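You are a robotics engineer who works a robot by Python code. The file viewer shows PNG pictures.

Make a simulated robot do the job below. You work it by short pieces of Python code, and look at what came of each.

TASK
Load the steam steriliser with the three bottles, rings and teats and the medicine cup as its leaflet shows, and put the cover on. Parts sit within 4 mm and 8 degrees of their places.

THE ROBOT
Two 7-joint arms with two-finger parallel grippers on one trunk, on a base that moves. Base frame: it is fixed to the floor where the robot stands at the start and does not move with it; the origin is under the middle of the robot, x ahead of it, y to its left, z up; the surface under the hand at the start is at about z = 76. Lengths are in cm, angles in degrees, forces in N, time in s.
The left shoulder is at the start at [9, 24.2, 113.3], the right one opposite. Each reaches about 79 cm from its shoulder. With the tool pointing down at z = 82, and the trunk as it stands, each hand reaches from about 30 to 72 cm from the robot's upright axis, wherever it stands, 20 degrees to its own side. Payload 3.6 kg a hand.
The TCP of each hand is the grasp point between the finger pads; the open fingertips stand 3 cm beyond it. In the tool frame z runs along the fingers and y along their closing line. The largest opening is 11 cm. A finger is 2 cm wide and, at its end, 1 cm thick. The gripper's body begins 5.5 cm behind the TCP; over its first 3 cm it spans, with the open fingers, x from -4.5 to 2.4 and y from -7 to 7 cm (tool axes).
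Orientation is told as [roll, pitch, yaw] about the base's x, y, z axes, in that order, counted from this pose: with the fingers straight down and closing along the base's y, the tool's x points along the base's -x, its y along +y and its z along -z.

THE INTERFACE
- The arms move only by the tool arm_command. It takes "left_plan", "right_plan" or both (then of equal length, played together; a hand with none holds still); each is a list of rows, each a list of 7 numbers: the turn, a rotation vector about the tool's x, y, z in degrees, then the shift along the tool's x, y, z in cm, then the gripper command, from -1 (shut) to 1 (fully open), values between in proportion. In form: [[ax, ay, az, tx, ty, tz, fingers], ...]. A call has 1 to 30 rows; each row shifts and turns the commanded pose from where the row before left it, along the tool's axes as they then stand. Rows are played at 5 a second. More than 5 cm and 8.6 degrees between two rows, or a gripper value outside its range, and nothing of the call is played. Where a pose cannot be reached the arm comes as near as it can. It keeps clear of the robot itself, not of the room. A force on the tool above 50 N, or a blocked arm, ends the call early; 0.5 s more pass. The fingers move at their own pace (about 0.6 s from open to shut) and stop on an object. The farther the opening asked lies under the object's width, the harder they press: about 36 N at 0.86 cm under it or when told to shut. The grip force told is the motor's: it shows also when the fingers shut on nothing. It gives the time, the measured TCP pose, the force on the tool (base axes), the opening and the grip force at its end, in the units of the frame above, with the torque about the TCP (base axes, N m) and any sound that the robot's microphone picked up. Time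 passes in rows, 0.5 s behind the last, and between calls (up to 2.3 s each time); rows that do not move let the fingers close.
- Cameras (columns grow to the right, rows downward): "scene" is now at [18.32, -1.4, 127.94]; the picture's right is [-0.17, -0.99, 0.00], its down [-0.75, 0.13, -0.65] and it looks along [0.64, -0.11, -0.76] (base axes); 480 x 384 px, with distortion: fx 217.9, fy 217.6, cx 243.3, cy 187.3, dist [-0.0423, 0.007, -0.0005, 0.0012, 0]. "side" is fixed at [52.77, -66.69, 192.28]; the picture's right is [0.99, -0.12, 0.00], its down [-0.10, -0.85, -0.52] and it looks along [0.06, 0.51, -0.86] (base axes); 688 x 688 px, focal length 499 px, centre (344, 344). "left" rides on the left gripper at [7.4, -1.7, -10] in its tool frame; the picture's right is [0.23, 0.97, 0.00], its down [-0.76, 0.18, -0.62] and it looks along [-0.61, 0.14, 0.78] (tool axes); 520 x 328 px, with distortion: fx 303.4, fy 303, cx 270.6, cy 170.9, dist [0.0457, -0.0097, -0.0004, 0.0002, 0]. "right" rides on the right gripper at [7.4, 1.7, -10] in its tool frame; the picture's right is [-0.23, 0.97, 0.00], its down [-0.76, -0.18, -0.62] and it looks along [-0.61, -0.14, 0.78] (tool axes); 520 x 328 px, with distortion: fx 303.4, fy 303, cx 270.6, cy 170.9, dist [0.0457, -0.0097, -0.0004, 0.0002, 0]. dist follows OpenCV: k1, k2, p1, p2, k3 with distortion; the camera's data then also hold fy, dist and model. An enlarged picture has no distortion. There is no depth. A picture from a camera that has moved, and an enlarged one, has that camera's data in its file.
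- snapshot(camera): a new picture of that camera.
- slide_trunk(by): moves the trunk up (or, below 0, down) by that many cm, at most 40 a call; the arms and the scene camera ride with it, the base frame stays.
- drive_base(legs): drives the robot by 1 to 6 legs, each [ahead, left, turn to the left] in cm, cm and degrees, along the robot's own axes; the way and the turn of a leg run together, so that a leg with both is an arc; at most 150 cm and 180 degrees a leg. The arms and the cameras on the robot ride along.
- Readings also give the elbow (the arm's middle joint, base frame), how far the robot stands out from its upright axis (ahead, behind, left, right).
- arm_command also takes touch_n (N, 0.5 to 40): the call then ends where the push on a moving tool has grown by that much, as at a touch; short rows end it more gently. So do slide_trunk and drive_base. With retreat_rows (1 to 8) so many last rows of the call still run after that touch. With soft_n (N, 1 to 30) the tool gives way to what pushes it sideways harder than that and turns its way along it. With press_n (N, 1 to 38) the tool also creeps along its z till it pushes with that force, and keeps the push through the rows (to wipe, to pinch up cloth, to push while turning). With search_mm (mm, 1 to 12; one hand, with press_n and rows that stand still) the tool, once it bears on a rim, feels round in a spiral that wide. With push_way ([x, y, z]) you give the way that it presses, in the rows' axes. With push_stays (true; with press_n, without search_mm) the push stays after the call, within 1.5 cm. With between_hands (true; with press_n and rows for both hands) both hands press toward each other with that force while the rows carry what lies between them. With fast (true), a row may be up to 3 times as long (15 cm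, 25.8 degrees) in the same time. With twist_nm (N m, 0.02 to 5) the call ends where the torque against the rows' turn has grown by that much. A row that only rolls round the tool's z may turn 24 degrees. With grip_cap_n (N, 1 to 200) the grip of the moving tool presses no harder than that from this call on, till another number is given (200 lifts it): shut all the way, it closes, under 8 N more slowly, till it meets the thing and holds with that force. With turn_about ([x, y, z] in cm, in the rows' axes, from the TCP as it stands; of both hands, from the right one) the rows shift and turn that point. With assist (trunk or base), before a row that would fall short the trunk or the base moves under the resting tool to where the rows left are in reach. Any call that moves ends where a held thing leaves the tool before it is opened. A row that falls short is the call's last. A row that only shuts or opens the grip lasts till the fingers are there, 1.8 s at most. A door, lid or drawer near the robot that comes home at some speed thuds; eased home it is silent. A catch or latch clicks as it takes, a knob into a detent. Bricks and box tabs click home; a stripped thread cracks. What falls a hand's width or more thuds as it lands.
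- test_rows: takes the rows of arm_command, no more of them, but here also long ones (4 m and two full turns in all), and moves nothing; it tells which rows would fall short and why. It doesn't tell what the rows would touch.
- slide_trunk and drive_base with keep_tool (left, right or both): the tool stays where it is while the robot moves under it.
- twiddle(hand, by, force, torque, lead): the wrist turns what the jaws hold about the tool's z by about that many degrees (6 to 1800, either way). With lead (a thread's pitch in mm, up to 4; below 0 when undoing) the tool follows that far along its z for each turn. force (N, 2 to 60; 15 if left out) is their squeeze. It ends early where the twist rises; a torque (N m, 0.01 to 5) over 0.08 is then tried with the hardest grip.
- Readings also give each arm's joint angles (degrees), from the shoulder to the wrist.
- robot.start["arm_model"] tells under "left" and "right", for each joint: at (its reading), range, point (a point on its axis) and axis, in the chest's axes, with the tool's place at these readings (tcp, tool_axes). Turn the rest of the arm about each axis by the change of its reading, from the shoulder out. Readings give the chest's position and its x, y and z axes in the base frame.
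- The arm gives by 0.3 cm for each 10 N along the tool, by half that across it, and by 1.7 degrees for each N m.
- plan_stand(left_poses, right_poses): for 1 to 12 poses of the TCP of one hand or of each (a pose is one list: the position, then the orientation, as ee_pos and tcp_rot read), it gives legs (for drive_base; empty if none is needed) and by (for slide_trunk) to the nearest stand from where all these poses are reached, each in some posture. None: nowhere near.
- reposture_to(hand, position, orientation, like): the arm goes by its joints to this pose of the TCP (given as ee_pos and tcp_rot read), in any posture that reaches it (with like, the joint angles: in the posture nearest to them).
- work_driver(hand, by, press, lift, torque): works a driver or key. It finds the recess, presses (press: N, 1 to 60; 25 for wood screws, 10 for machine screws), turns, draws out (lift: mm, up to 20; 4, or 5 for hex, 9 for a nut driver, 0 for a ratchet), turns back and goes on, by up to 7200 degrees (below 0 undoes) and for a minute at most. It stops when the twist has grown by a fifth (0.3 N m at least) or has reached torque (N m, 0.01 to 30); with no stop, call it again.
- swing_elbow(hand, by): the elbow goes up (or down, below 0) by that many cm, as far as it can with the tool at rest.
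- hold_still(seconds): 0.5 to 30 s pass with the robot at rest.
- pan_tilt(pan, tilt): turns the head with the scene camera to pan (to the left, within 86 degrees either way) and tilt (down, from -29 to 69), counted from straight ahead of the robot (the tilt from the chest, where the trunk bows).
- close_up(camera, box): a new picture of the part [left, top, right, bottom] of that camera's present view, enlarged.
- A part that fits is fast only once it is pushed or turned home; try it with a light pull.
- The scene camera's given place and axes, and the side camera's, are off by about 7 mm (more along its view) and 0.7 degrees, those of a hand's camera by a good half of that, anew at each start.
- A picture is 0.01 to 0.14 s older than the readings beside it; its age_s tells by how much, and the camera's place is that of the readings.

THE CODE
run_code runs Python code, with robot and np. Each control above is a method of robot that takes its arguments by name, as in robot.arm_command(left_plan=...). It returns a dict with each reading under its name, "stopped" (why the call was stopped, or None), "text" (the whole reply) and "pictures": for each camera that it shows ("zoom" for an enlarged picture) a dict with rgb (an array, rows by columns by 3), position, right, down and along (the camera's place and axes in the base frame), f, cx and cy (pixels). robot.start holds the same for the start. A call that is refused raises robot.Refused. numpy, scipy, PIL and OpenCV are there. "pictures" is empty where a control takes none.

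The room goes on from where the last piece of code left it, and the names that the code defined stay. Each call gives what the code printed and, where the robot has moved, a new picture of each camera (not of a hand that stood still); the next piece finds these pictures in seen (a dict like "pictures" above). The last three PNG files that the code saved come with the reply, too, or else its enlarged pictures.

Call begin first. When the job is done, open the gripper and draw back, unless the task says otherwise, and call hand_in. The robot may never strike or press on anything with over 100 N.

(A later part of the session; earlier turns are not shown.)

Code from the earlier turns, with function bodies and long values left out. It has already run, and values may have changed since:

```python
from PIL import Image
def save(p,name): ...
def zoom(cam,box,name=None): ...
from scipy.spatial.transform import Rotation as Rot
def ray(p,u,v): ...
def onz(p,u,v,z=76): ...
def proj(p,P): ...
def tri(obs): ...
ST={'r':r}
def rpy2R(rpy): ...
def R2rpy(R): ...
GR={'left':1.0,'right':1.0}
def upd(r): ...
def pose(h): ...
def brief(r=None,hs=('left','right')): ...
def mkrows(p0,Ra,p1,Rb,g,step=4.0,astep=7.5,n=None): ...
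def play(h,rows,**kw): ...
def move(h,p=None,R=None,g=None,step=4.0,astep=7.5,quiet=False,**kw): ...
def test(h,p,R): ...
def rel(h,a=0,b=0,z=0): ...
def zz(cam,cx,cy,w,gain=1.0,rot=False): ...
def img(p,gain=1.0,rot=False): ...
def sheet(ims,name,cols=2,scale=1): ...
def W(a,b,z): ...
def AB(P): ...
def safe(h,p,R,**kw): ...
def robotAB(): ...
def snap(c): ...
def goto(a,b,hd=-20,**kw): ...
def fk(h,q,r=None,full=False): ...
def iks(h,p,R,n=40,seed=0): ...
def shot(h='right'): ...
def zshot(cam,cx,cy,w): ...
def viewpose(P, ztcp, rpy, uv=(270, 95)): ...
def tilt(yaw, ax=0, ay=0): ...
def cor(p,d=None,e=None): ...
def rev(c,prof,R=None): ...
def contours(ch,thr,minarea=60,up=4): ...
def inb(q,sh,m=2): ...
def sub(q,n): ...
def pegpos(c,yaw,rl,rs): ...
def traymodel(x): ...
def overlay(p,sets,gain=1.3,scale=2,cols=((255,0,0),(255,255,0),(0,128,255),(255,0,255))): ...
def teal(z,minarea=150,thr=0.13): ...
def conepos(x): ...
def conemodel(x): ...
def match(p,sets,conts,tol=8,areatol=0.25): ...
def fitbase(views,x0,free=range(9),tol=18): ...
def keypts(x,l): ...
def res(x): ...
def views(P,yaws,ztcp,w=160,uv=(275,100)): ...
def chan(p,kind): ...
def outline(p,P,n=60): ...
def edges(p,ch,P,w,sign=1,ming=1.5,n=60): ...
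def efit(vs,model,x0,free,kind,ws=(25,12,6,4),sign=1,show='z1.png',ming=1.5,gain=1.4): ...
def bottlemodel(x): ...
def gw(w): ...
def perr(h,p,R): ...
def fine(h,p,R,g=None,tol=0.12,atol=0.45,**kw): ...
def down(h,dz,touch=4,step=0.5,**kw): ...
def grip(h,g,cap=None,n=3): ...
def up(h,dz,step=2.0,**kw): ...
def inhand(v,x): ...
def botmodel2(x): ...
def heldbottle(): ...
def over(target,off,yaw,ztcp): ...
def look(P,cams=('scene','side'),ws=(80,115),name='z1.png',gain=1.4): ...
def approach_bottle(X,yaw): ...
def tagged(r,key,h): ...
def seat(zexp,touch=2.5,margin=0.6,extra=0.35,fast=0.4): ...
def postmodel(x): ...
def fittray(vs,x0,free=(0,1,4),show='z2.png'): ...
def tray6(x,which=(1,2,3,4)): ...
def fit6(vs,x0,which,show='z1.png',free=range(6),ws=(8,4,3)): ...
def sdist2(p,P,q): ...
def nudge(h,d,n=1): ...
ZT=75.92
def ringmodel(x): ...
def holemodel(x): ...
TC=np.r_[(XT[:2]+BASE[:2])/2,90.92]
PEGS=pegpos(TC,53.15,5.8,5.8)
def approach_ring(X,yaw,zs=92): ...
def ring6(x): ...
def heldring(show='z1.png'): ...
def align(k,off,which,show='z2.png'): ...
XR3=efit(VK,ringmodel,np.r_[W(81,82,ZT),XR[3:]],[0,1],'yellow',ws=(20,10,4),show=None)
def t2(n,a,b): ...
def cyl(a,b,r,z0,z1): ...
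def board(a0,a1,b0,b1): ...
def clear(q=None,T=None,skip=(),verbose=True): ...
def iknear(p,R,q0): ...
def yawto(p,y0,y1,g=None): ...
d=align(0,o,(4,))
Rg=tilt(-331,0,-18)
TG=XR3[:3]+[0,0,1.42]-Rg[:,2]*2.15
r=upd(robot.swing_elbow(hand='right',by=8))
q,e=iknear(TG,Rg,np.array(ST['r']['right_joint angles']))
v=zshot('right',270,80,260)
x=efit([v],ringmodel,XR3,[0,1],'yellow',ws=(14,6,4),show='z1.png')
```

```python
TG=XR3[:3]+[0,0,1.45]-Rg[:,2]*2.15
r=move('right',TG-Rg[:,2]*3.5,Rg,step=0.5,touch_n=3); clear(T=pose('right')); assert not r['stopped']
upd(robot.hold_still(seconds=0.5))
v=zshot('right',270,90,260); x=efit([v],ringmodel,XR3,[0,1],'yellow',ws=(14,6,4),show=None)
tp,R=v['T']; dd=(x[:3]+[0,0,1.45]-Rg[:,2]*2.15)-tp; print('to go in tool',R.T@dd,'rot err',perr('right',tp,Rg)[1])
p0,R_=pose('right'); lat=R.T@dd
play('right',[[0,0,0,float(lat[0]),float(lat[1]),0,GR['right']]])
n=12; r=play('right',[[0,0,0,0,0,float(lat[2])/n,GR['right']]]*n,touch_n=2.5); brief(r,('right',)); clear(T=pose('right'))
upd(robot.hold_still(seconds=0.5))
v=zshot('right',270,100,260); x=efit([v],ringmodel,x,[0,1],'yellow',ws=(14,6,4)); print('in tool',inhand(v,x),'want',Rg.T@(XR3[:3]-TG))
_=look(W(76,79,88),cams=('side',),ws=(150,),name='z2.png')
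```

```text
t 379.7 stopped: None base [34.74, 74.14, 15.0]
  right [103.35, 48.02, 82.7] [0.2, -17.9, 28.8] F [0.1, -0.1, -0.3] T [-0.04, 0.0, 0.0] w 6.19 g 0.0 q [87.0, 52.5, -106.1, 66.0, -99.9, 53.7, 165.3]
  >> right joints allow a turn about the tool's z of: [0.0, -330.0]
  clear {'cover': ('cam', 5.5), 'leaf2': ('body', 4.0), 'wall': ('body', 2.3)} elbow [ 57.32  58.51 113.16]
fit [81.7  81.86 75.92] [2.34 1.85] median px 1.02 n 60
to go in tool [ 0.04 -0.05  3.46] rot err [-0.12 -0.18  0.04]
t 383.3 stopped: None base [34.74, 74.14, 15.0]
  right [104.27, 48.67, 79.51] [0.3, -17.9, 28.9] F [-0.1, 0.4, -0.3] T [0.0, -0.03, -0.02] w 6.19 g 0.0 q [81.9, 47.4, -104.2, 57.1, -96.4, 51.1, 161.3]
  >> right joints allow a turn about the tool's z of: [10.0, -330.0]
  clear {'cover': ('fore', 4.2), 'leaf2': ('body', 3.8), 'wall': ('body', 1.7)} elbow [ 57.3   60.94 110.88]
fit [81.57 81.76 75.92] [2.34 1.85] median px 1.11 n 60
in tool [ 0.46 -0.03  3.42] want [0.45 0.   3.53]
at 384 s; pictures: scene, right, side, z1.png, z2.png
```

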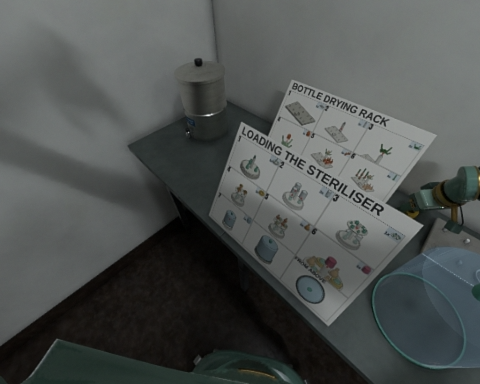

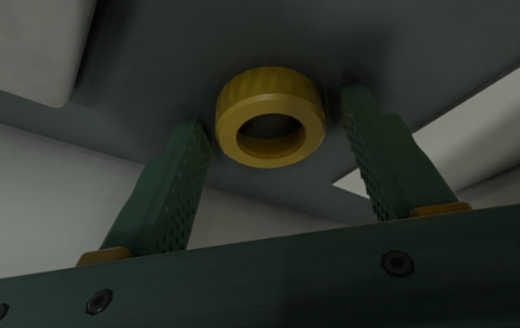

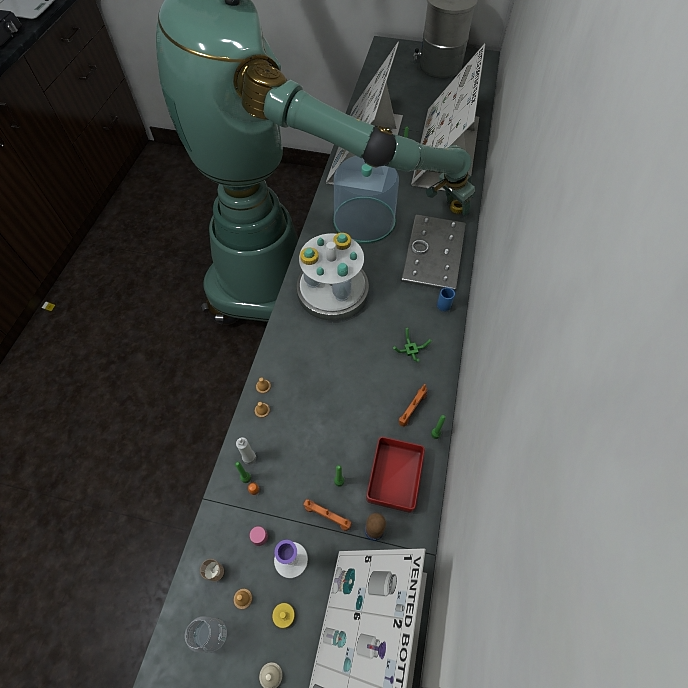

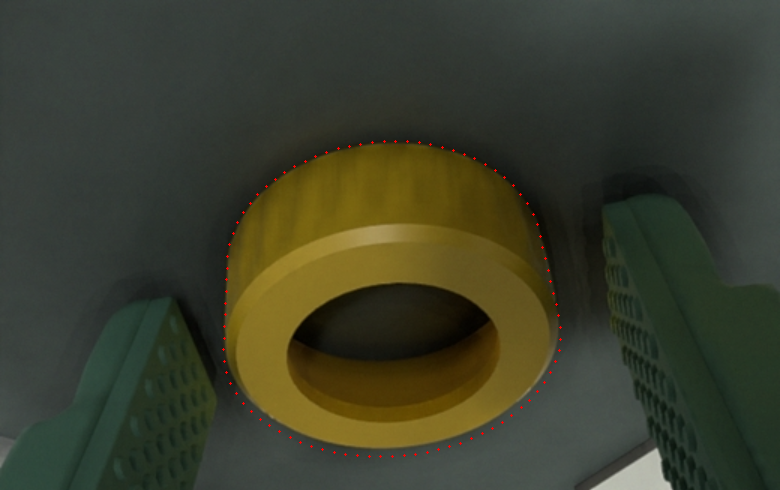

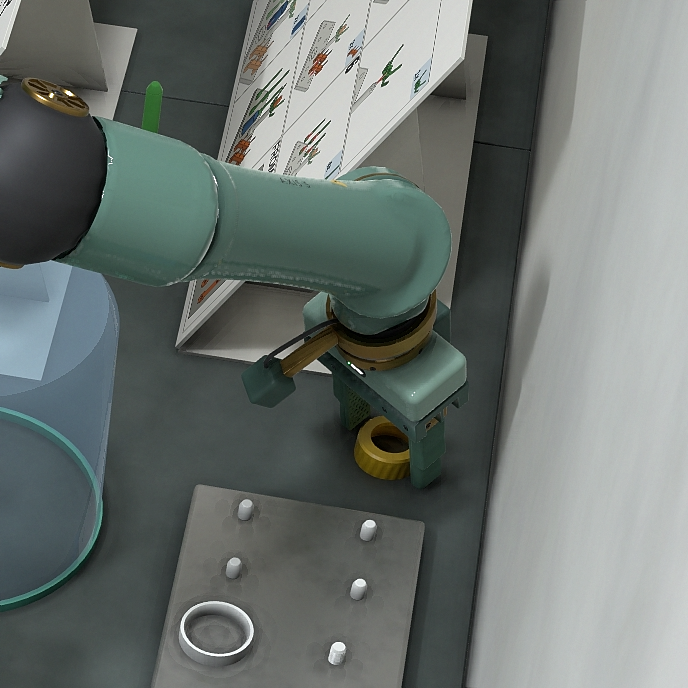

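```python
v0=v
grip('right',-1,cap=14,n=3)
r=play('right',[[0,0,0,0,0,-1,-1]]*4); clear(T=pose('right'))
r=play('right',[[0,0,0,0,0,-2,-1]]*4); clear(T=pose('right')); print(r['stopped'],r['right_joint angles'])
p0,R_=pose('right'); Rn=tilt(-320,0,-18)
safe('right',p0-R_[:,2]*10,Rn,step=2,quiet=True); clear(T=pose('right'))
safe('right',W(70,72,112),Rn,step=2,quiet=True); clear(T=pose('right'))
upd(robot.hold_still(seconds=0.5))
v=zshot('right',270,100,260); tp,R=v['T']
def ring6(x):
    R=Rot.from_rotvec(np.radians([x[3],x[4],0])).as_matrix()
    return [rev(x[:3],[(2.33,0),(2.33,1.62),(2.15,1.8)],R)]
x=efit([v],ring6,np.r_[tp+R@[0.46,0,3.45],0,0],[0,1,2,3,4],'yellow',ws=(14,6,4),show='z1.png'); print(inhand(v,x),R2rpy(R))
x0_=efit([v0],ring6,np.r_[v0['T'][0]+v0['T'][1]@[0.46,0,3.45],0,0],[0,1,2,3,4],'yellow',ws=(14,6,4),show='z2.png'); print(inhand(v0,x0_))
```

```text
grip w 4.69 force 13.4 F [0.1, 0.1, -0.2] None
  clear {'cover': ('cam', 5.4), 'leaf2': ('body', 3.8), 'wall': ('body', 2.5)} elbow [ 57.39  58.39 113.83]
  clear {'cover': ('cam', 4.6), 'leaf2': ('body', 6.0), 'wall': ('body', 4.0)} elbow [ 56.28  53.76 117.66]
None [98.9, 62.0, -108.6, 80.8, -105.4, 63.5, 167.9]
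  clear {'wall': ('body', 5.5)} elbow [ 54.24  49.75 120.55]
  clear {} elbow [ 50.39  44.64 121.7 ]
fit [ 70.18  72.5  108.61] [-0.05  1.97] median px 0.42 n 60
[0.48 0.02 3.52] [ -0.28 -17.99  39.94]
fit [81.56 81.75 75.88] [-0.45  1.19] median px 0.26 n 60
[ 0.49 -0.03  3.46]
at 392 s; pictures: scene, right, side, z1.png, z2.png
```

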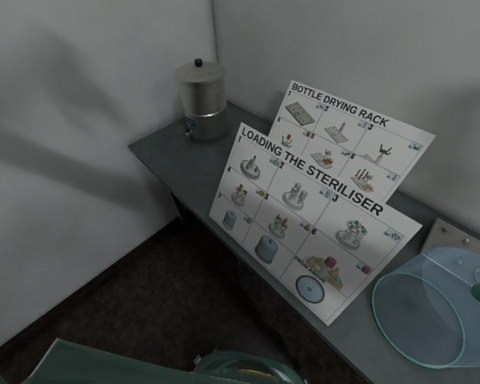

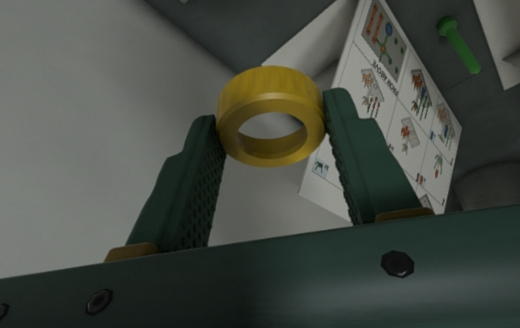

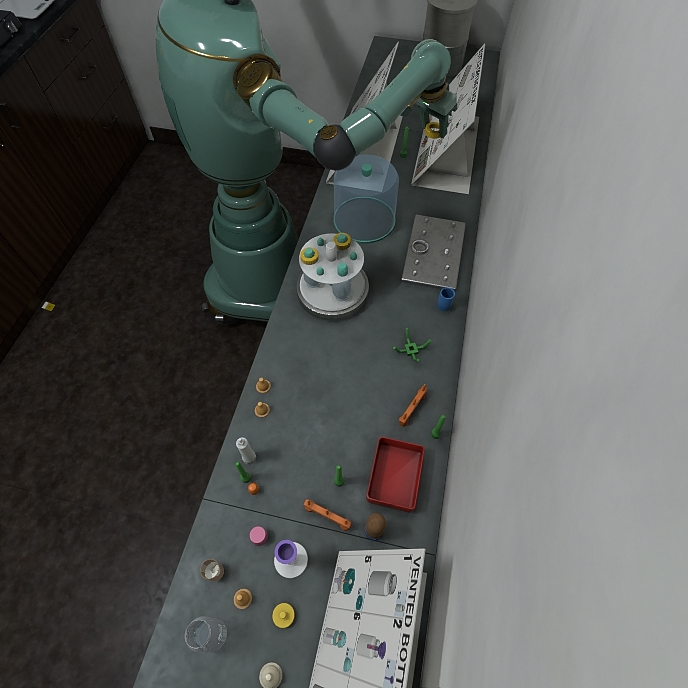

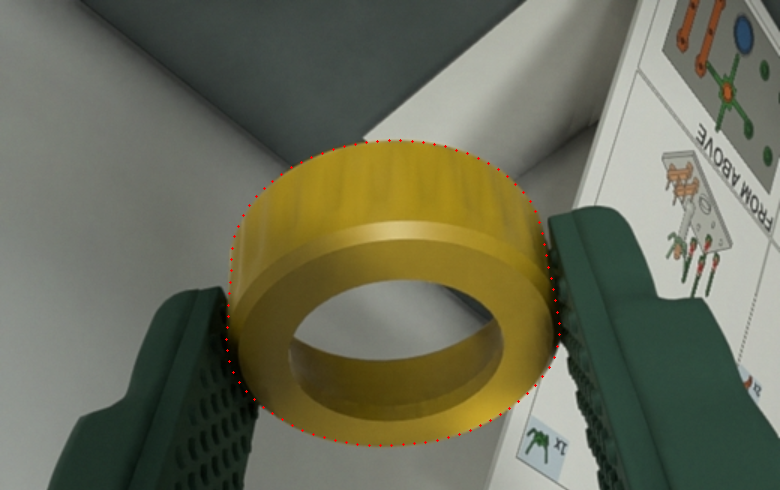

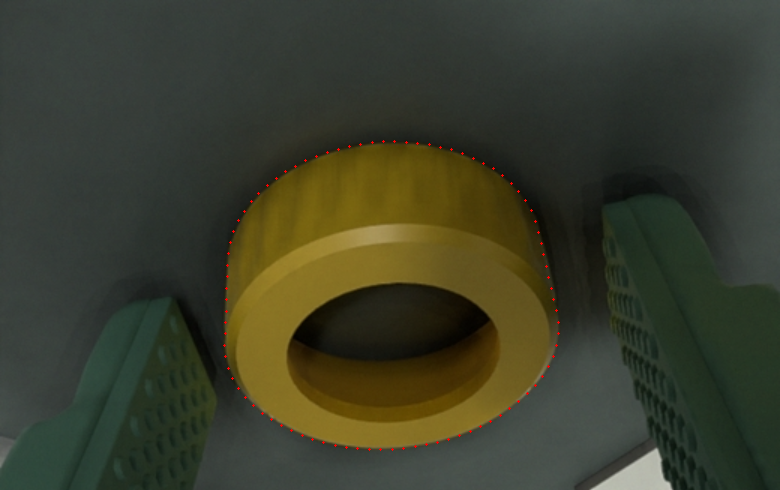

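```python
o=np.array([0.48,0.0,3.48])
safe('right',W(56,72,113),tilt(-250,0,-18),step=3,astep=6,quiet=True)
r=upd(robot.drive_base(legs=[[0,0,-35]])); print(r['stopped'],robotAB(),AB(pose('right')[0]))
goto(7,56); print(AB(pose('right')[0]),ST['r']['right_joint angles'])
Rp=tilt(-247,0,-18)
def overR(target,o,R,h): return np.array(target)+[0,0,h]-R@o
print(test('right',overR(PEGS[4],o,Rp,15),Rp))
safe('right',overR(PEGS[4],o,Rp,15),Rp,step=3,quiet=True)
fine('right',overR(PEGS[4],o,Rp,3.8),Rp,step=2); clear(T=pose('right'),skip=('ster',))
d=align(4,o,(3,5))
```

```text
None (array([ 7.68, 80.94]), -20.0) [ 42.13  45.8  113.01]
drive [ -0.7 -24.9   0. ] -> (array([ 6.71, 56.27]), -19.9) None
[ 41.56  20.78 113.04] [127.0, 86.0, -94.2, 120.1, -103.0, 123.9, 82.6]
every row is in reach
at [54.48 35.4  98.24] [0.3, -18.0, 112.6] err [-0.02 -0.05 -0.06] [ 0.11 -0.26  0.31] w 4.69
  clear {} elbow [ 37.5   11.32 119.55]
tray [50.02 40.05 90.92] yaw 53.15 tilt [0. 0.] median px 0.26
target - part (base xy) [-0.02 -0.05] height 3.8894887234986584
at 404 s; pictures: scene, right, left, side, z2.png
```

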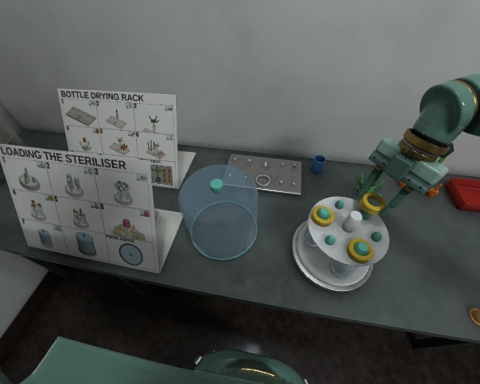

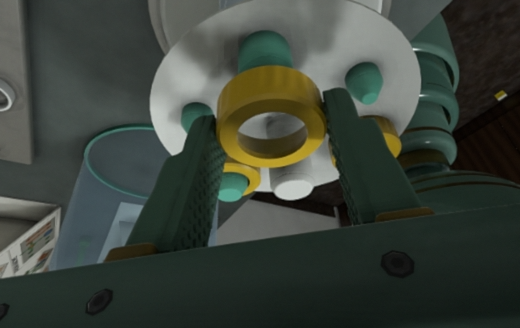

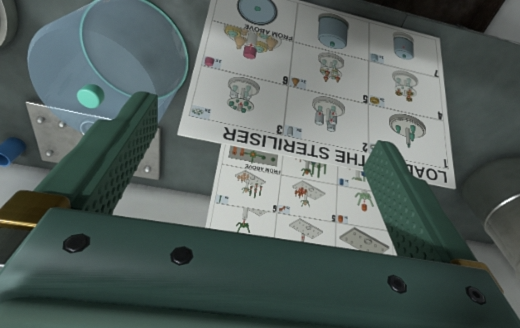

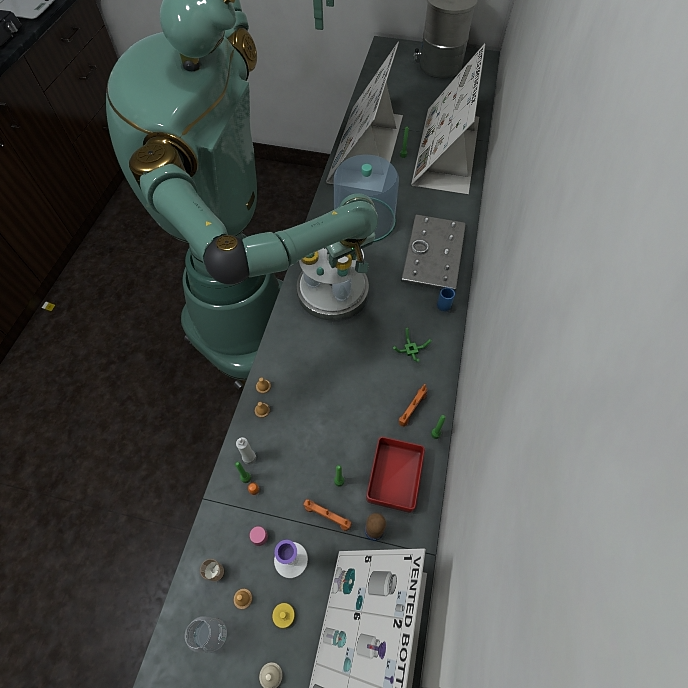

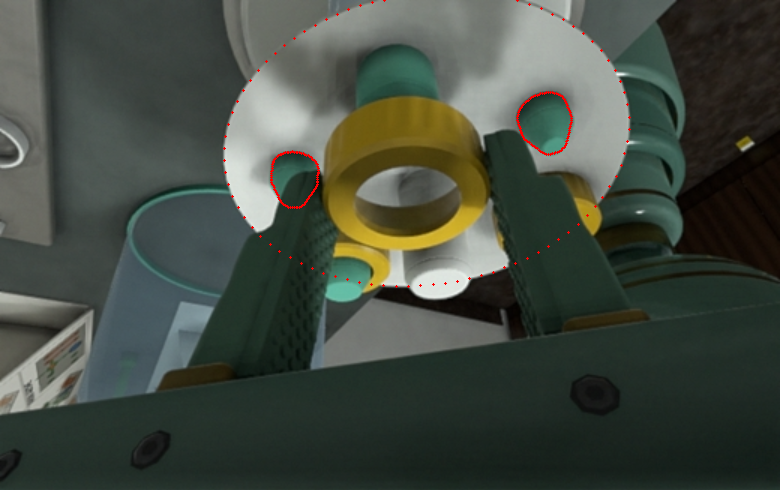

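```python
r=down('right',3.4,touch=2.5,step=0.2)
r=upd(robot.hold_still(seconds=0.5))
Image.fromarray(img(zshot('right',270,100,330),1.3)).save('z1.png')
assert pose('right')[0][2]<95.1
r=down('right',pose('right')[0][2]-94.42,touch=2,step=0.05)
grip('right',gw(5.7),n=3); up('right',5,step=1.0); up('right',9,step=3)
_=look(TC,name='z2.png')
```

```text
down 3.4 -> [54.39 35.4  94.7 ] F [0.4, -1.0, 0.4] stopped: None
down 0.28999999999999204 -> [54.39 35.43 94.74] F [-0.3, -2.6, 0.3] stopped: stopped in row 3 (right hand): the force on the tool changed by as much as was asked; the commanded pose now lies on the row's line, as far along as the tool got
grip w 5.65 force 0.1 F [-0.4, -0.2, 0.7] None
t 412.1 stopped: None base [25.57, 50.61, -19.9]
  right [63.17, 14.66, 99.74] [0.3, -18.0, 112.6] F [1.1, -0.1, -0.2] T [0.01, -0.01, 0.0] w 5.65 g 0.1 q [103.9, 47.1, -98.6, 96.8, -99.9, 100.4, 63.9]
  >> right joints allow a turn about the tool's z of: [110.0, -230.0]
t 413.2 stopped: None base [25.56, 50.61, -19.9]
  right [63.31, 14.74, 108.9] [0.4, -18.0, 112.7] F [0.8, 0.1, -0.2] T [0.03, -0.02, 0.0] w 5.65 g 0.0 q [114.1, 46.0, -96.9, 94.4, -97.7, 112.5, 59.6]
  >> right joints allow a turn about the tool's z of: [110.0, -230.0]
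at 413 s; pictures: scene, right, side, z1.png, z2.png
```

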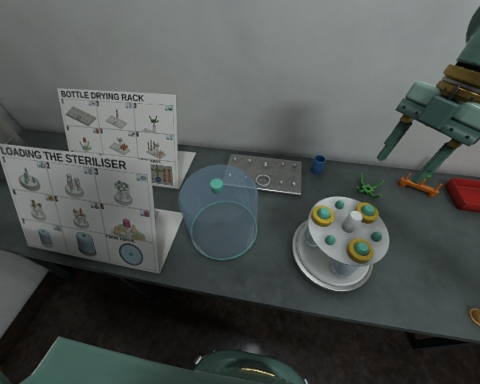

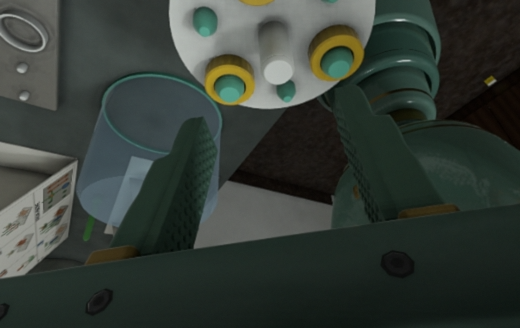

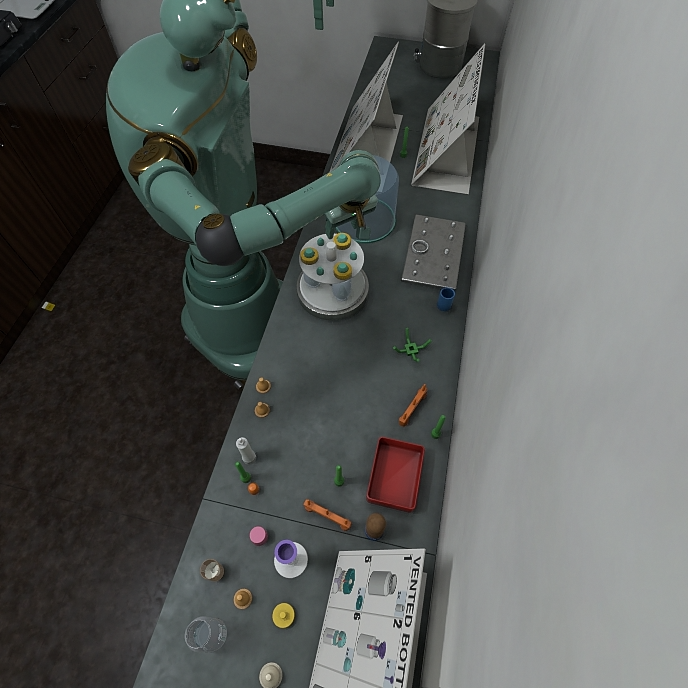

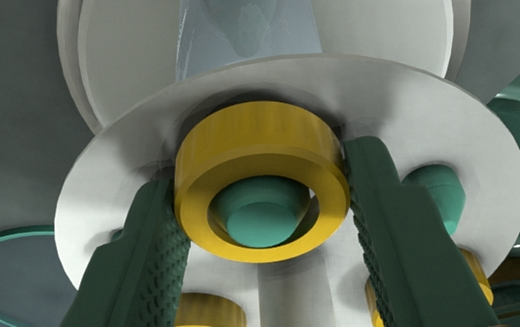

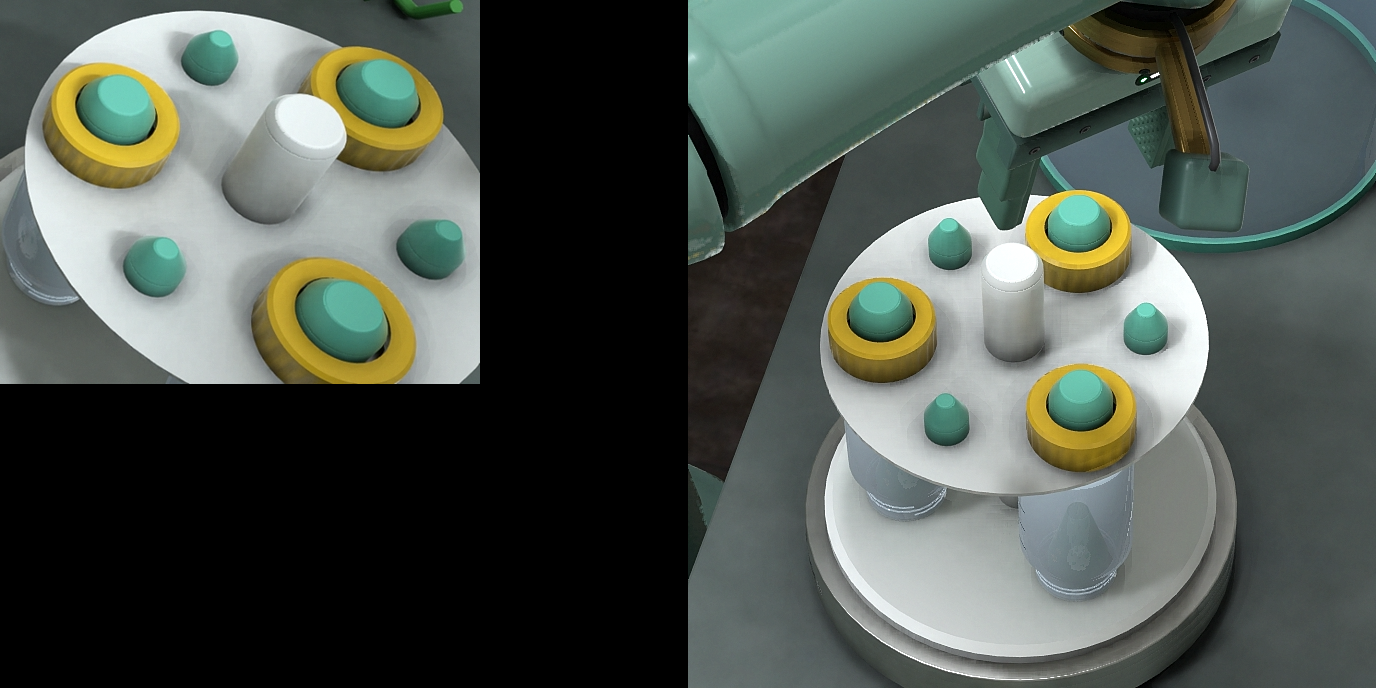

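```python
safe('right',W(52,25,113),[0,0,-200],g=1,quiet=True)
yawto(W(50,25,113),-200,-80)
goto(4,36)
r=upd(robot.slide_trunk(by=-7)); print(AB(pose('right')[0]),AB(pose('left')[0]))
r=upd(robot.pan_tilt(pan=-8,tilt=50))
TT=W(40.4,3,77.5)
VTt=views(TT,[-50,-110,-170],98,w=220)
Rv=tilt(-170,0,-25); tp=viewpose(TT,95,R2rpy(Rv),uv=(275,90)); print(AB(tp),test('right',tp,Rv))
sheet([img(v,1.3) for v in VTt],'z1.png',scale=1.5)
```

```text
drive [ -2.8 -20.3  -0.1] -> (array([ 4.  , 36.11]), -20.2) None
[ 47.03   4.53 106.07] [ 33.55  72.06 120.02]
-50 right hand would fall short: row 4 (row 4: joint 4 at its end (1 is at the shoulder); short by 2.1 cm and 4.0 degrees; the last pose is in reach with the trunk moved by 10.0 cm; with assist the robot looks for a place from which the rows are in reach)
view -110 [41.3  10.14 97.98]
view -170 [47.07  5.55 97.99]
[54.33  9.92 95.  ] every row is in reach
at 428 s; pictures: scene, right, left, side, z1.png
```

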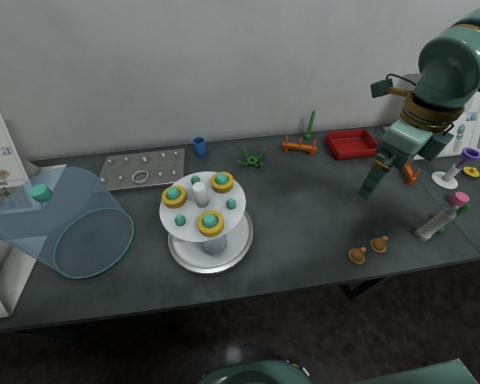

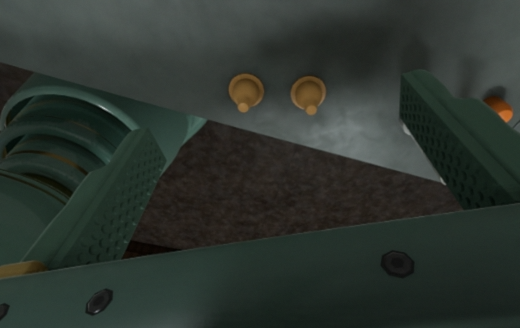

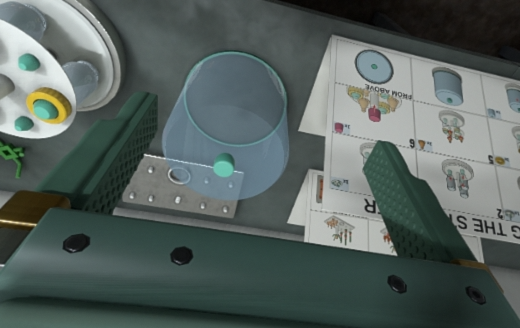

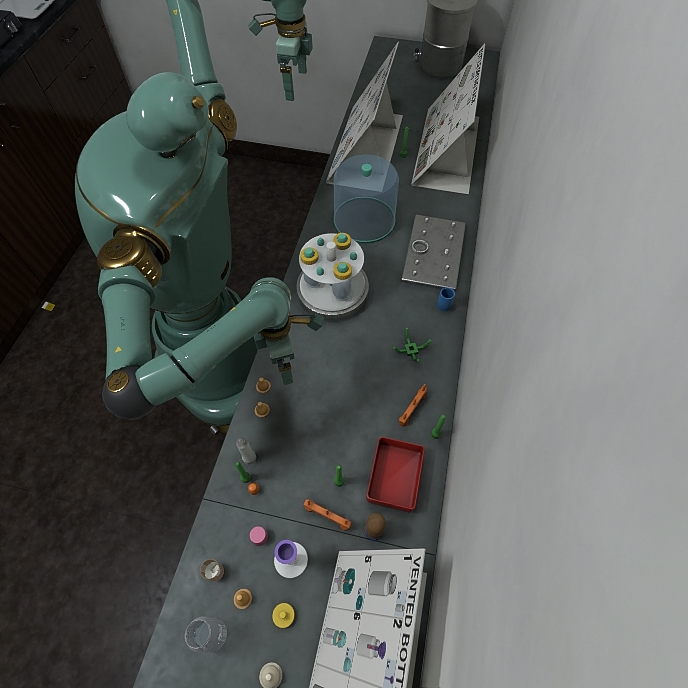

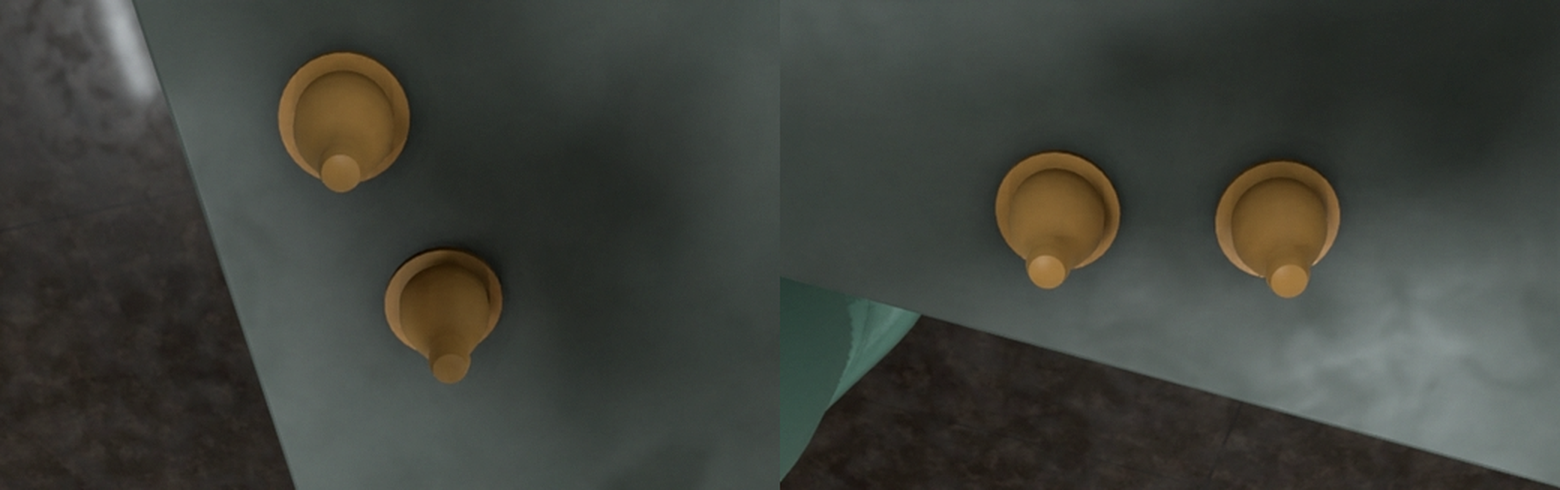

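```python
Rv=tilt(-200,0,-25); tp=viewpose(TT,93,R2rpy(Rv),uv=(275,90)); print(AB(tp))
safe('right',tp,Rv,quiet=True); upd(robot.hold_still(seconds=0.5))
p=shot(); u,v=proj(cor(p),TT)[0]; VTt.append(zshot('right',u,v,150))
def teatmodel(x): return [rev(x[:3],[(x[3],0),(x[3],0.2)]),rev(x[:3],[(x[5],x[4]-0.9),(x[5],x[4]-0.15),(x[5]-0.1,x[4])])]
X1,e=tri([(cor(VTt[0]),340/1.5,173/1.5),(cor(VTt[1]),(1047-780)/1.5,271/1.5)]); print(AB(X1),e)
X2,e=tri([(cor(VTt[0]),450/1.5,368/1.5),(cor(VTt[1]),(1289-780)/1.5,281/1.5)]); print(AB(X2),e)
PROF=[(1.9,0),(1.9,0.25),(1.45,0.25),(1.45,1.0),(1.0,2.2),(0.55,2.9),(0.55,4.0)]
Image.fromarray(overlay(VTt[-1],[rev([X1[0],X1[1],ZT],[(1.9,0.25),(0.5,X1[2]-ZT)])],gain=1.5,scale=3)).save('z1.png')
```

```text
[53.67  2.26 93.  ]
[39.81  6.39 80.09] [0.01, 0.01]
[41.51 -0.03 80.1 ] [0.03, 0.03]
at 431 s; pictures: scene, right, side, z1.png
```

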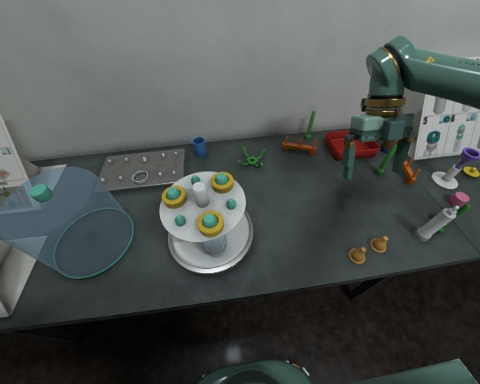

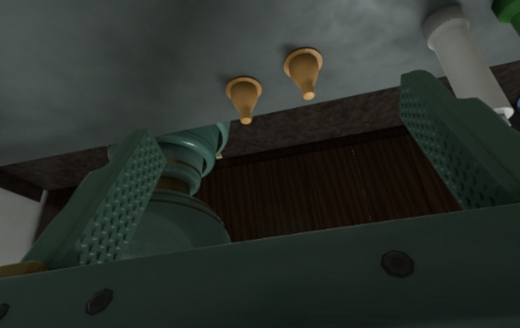

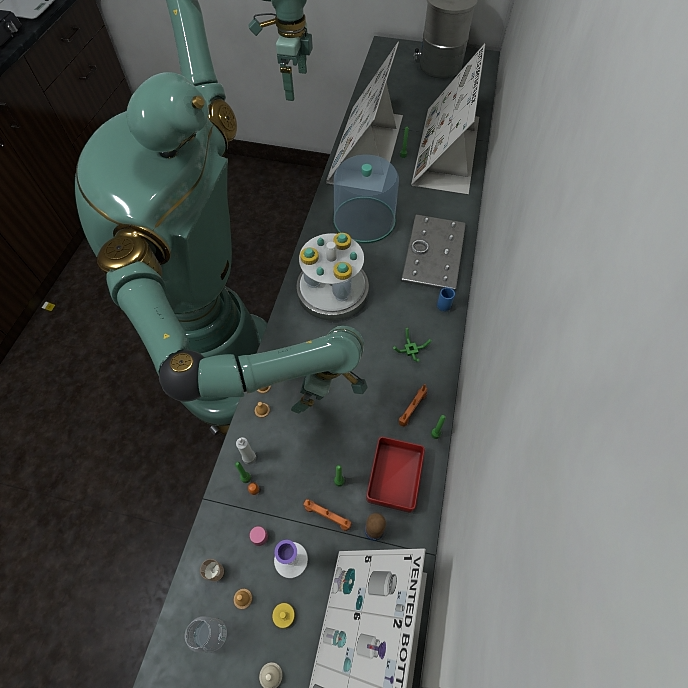

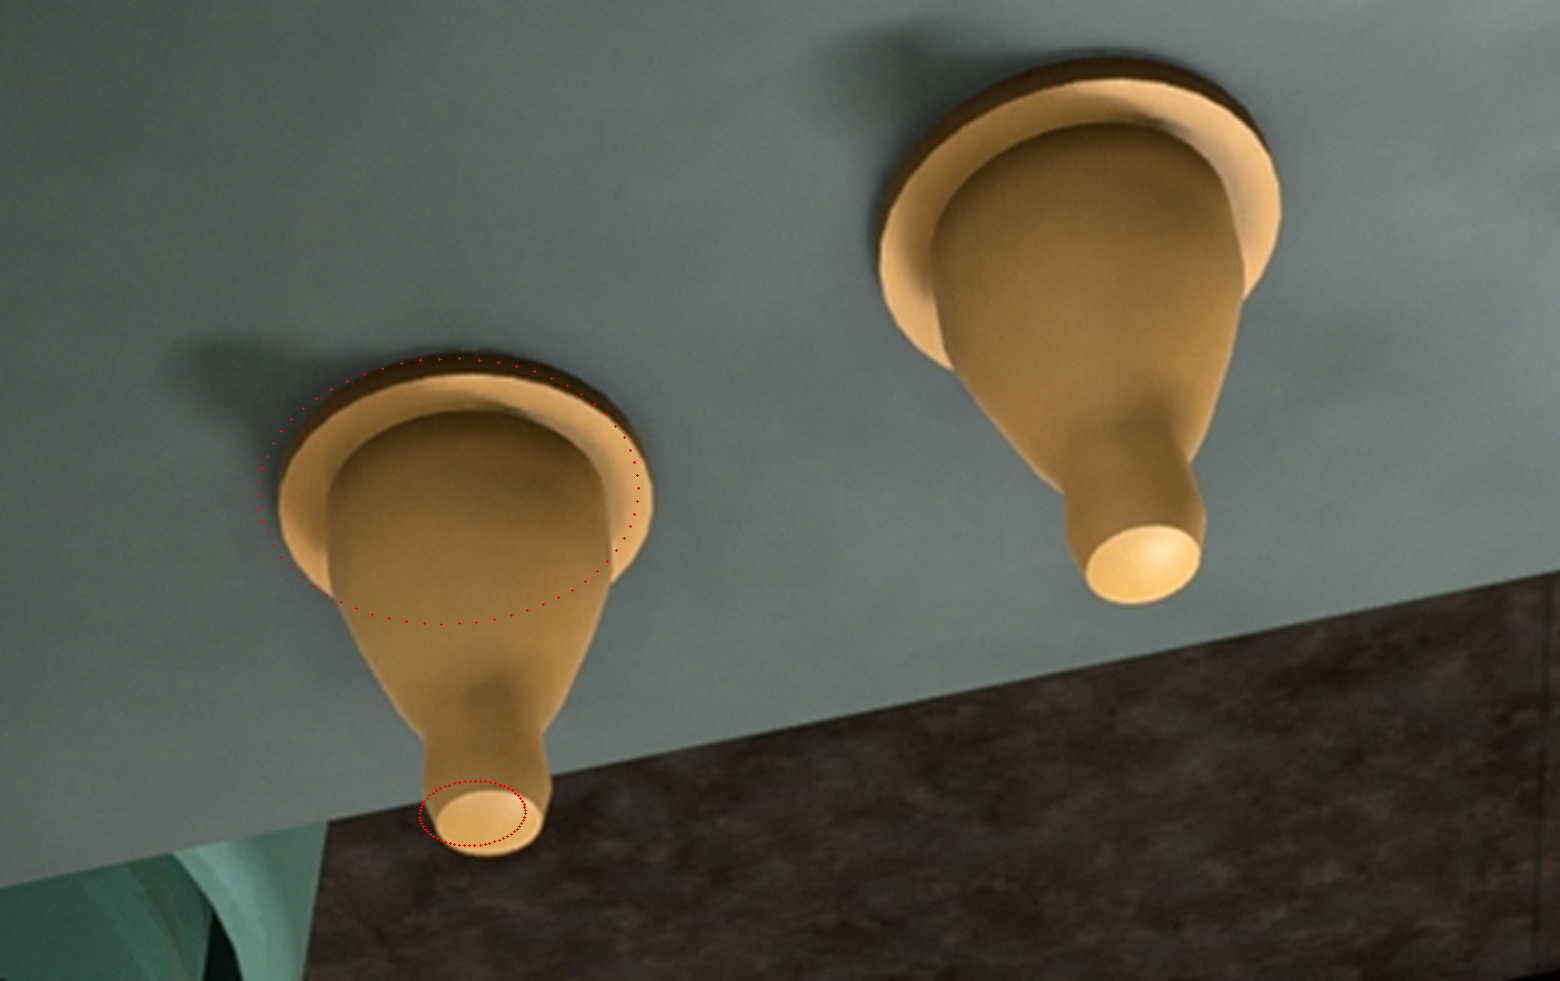

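```python
v=cor(VTt[-1]); ch=chan(v,'yellow')
for c in contours(ch,35,500):
    Xa=X1 if c[:,0].mean()<260 else X2
    # axis from this very picture: flange centre
    def fl(x): return [rev(x[:3],[(1.87,0),(1.87,0.3)])]
    x=efit([v],fl,np.r_[Xa[:2],ZT],[0,1],'yellow',ws=(10,4),show=None)
    L=[]
    for u,w in c[::8]:
        o_,d_=ray(v,u,w); t=-((o_[:2]-x[:2])@d_[:2])/(d_[:2]@d_[:2]); Pp=o_+t*d_
        L.append((Pp[2]-ZT,np.linalg.norm(Pp[:2]-x[:2])))
    L=np.array(L)
    print([(round(z,1),round(float(np.mean(L[np.abs(L[:,0]-z)<0.08,1])),2)) for z in np.arange(0.2,4.4,0.2) if (np.abs(L[:,0]-z)<0.08).any()])
```

```text
fit [41.28 -0.17 75.92] [] median px 0.37 n 48
[]
fit [41.28 -0.17 75.92] [] median px 0.37 n 48
[]
fit [41.28 -0.17 75.92] [] median px 0.37 n 48
[]
fit [39.6   6.28 75.92] [] median px 0.23 n 47
[(np.float64(0.2), 1.9), (np.float64(0.4), 1.89), (np.float64(0.6), 1.86), (np.float64(0.8), 1.8), (np.float64(1.0), 1.7), (np.float64(1.2), 1.56), (np.float64(1.4), 1.39), (np.float64(1.6), 1.28), (np.float64(1.8), 1.22), (np.float64(2.0), 1.15), (np.float64(2.2), 1.06), (np.float64(2.4), 0.98), (np.float64(2.6), 0.89), (np.float64(2.8), 0.78), (np.float64(3.0), 0.67), (np.float64(3.2), 0.58), (np.float64(3.4), 0.59), (np.float64(3.6), 0.6), (np.float64(3.8), 0.64), (np.float64(4.0), 0.84), (np.float64(4.2), 0.99)]
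fit [41.28 -0.17 75.92] [] median px 0.37 n 48
[(np.float64(0.2), 1.89), (np.float64(0.4), 1.88), (np.float64(0.6), 1.85), (np.float64(0.8), 1.8), (np.float64(1.0), 1.74), (np.float64(1.2), 1.62), (np.float64(1.4), 1.45), (np.float64(1.6), 1.31), (np.float64(1.8), 1.24), (np.float64(2.0), 1.17), (np.float64(2.2), 1.09), (np.float64(2.4), 0.99), (np.float64(2.6), 0.91), (np.float64(2.8), 0.81), (np.float64(3.0), 0.7), (np.float64(3.2), 0.59), (np.float64(3.4), 0.58), (np.float64(3.6), 0.6), (np.float64(3.8), 0.61), (np.float64(4.0), 0.56), (np.float64(4.2), 0.51)]
at 431 s; pictures: none, as the robot has not moved
```

```python
def teat5(x):
    R=Rot.from_rotvec(np.radians([x[3],x[4],0])).as_matrix()
    return [rev(x[:3],[(1.88,0),(1.88,0.3)],R),rev(x[:3],[(0.59,3.5),(0.6,3.85),(0.5,4.15)],R)]
def approach_teat(X,yaw,zs=95):
    safe('right',[X[0],X[1],zs],[0,0,yaw],g=gw(3.4),step=3,quiet=True)
    fine('right',[X[0],X[1],85.5],[0,0,yaw],step=2)
    v=zshot('right',270,80,200); x=efit([v],teat5,np.r_[X[:2],ZT,0,0],[0,1],'yellow',ws=(14,6,4),show=None)
    x=efit([v],teat5,x,[0,1,2],'yellow',ws=(4,3),show='z2.png'); o=inhand(v,x); print('in tool',o)
    play('right',[[0,0,0,float(o[0]),float(o[1]),0,GR['right']]])
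    r=down('right',o[2]-6.2,touch=2.5,step=0.3)
    upd(robot.hold_still(seconds=0.5))
    v=zshot('right',270,90,200); x=efit([v],teat5,x,[0,1,2],'yellow',ws=(14,6,4)); print('in tool',inhand(v,x))
safe('right',W(48,5,97),[0,0,-160],quiet=True)
approach_teat(X1,-100)
```

```text
at [39.75  6.26 85.46] [0.2, 0.0, -99.6] err [0.09 0.1  0.04] [ 0.03  0.2  -0.4 ] w 3.46
fit [39.7   6.31 75.92] [0. 0.] median px 0.91 n 98
fit [39.71  6.39 76.11] [0. 0.] median px 0.27 n 94
in tool [ 0.04 -0.04  9.45]
down 3.249140643156349 -> [39.73  6.37 82.21] F [0.4, -0.1, 0.5] stopped: None
fit [39.63  6.42 75.97] [0. 0.] median px 0.5 n 101
in tool [-0.01 -0.02  6.21]
at 443 s; pictures: scene, right, side, z2.png, z1.png
```

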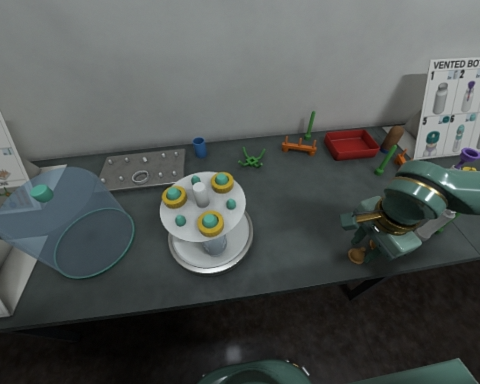

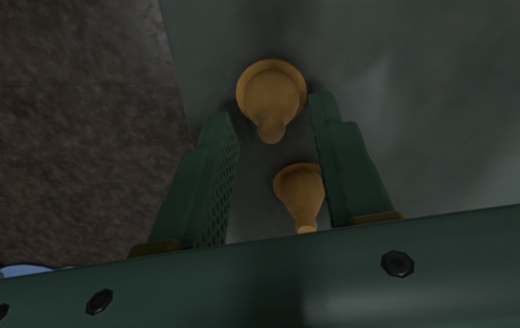

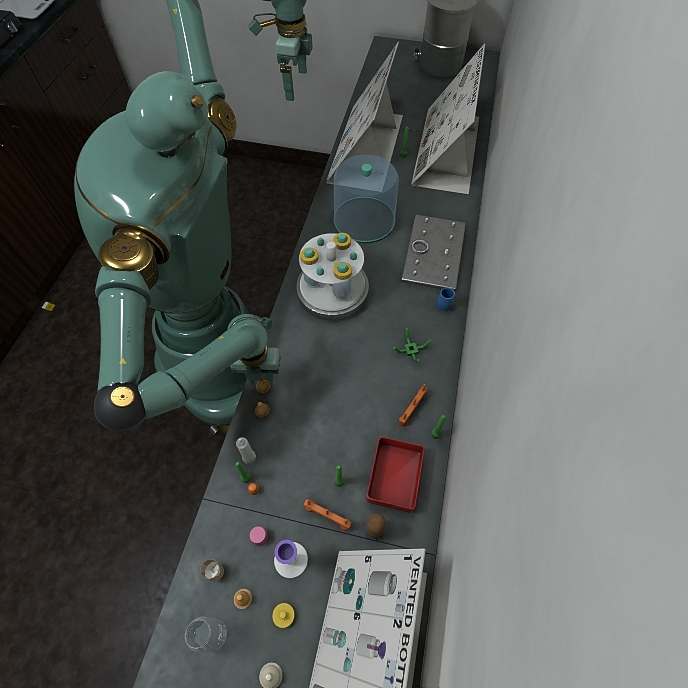

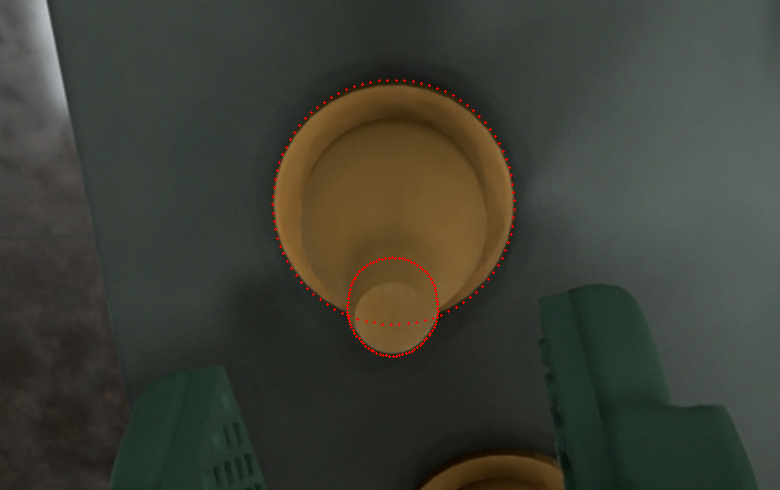

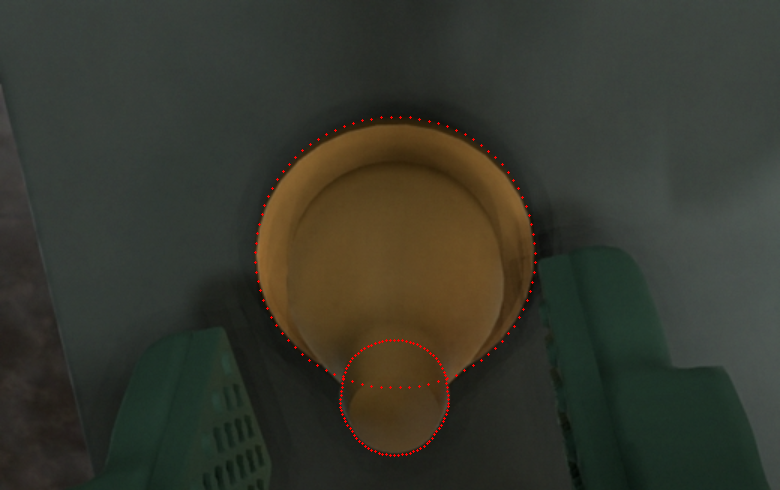

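```python
grip('right',-1,cap=7,n=3)
up('right',2,step=0.5); upd(robot.hold_still(seconds=0.5))
def heldteat(show='z1.png'):
    v=zshot('right',270,90,200); tp,R=v['T']
    x=efit([v],teat5,np.r_[tp+R@[0,0,6.2],0,0],[0,1,2,3,4],'yellow',ws=(10,6,4),show=show); o=inhand(v,x); print('teat in tool',o); return o,x[3:5]
o,tl=heldteat()
```

```text
grip w 1.28 force 7.8 F [-0.5, 0.0, 0.6] None
t 445.9 stopped: None base [16.13, 32.6, -20.2]
  right [39.57, -7.56, 84.17] [0.1, 0.0, -99.5] F [-0.1, -0.2, 0.4] T [-0.02, 0.0, 0.03] w 1.28 g 7.6 q [95.0, 74.6, -101.1, 136.5, -133.2, 94.6, -65.5]
  >> right joints allow a turn about the tool's z of: [240.0, -110.0]
fit [39.78  6.48 77.94] [0.43 0.09] median px 0.5 n 94
teat in tool [0.01 0.01 6.18]
at 446 s; pictures: scene, right, side, z1.png
```

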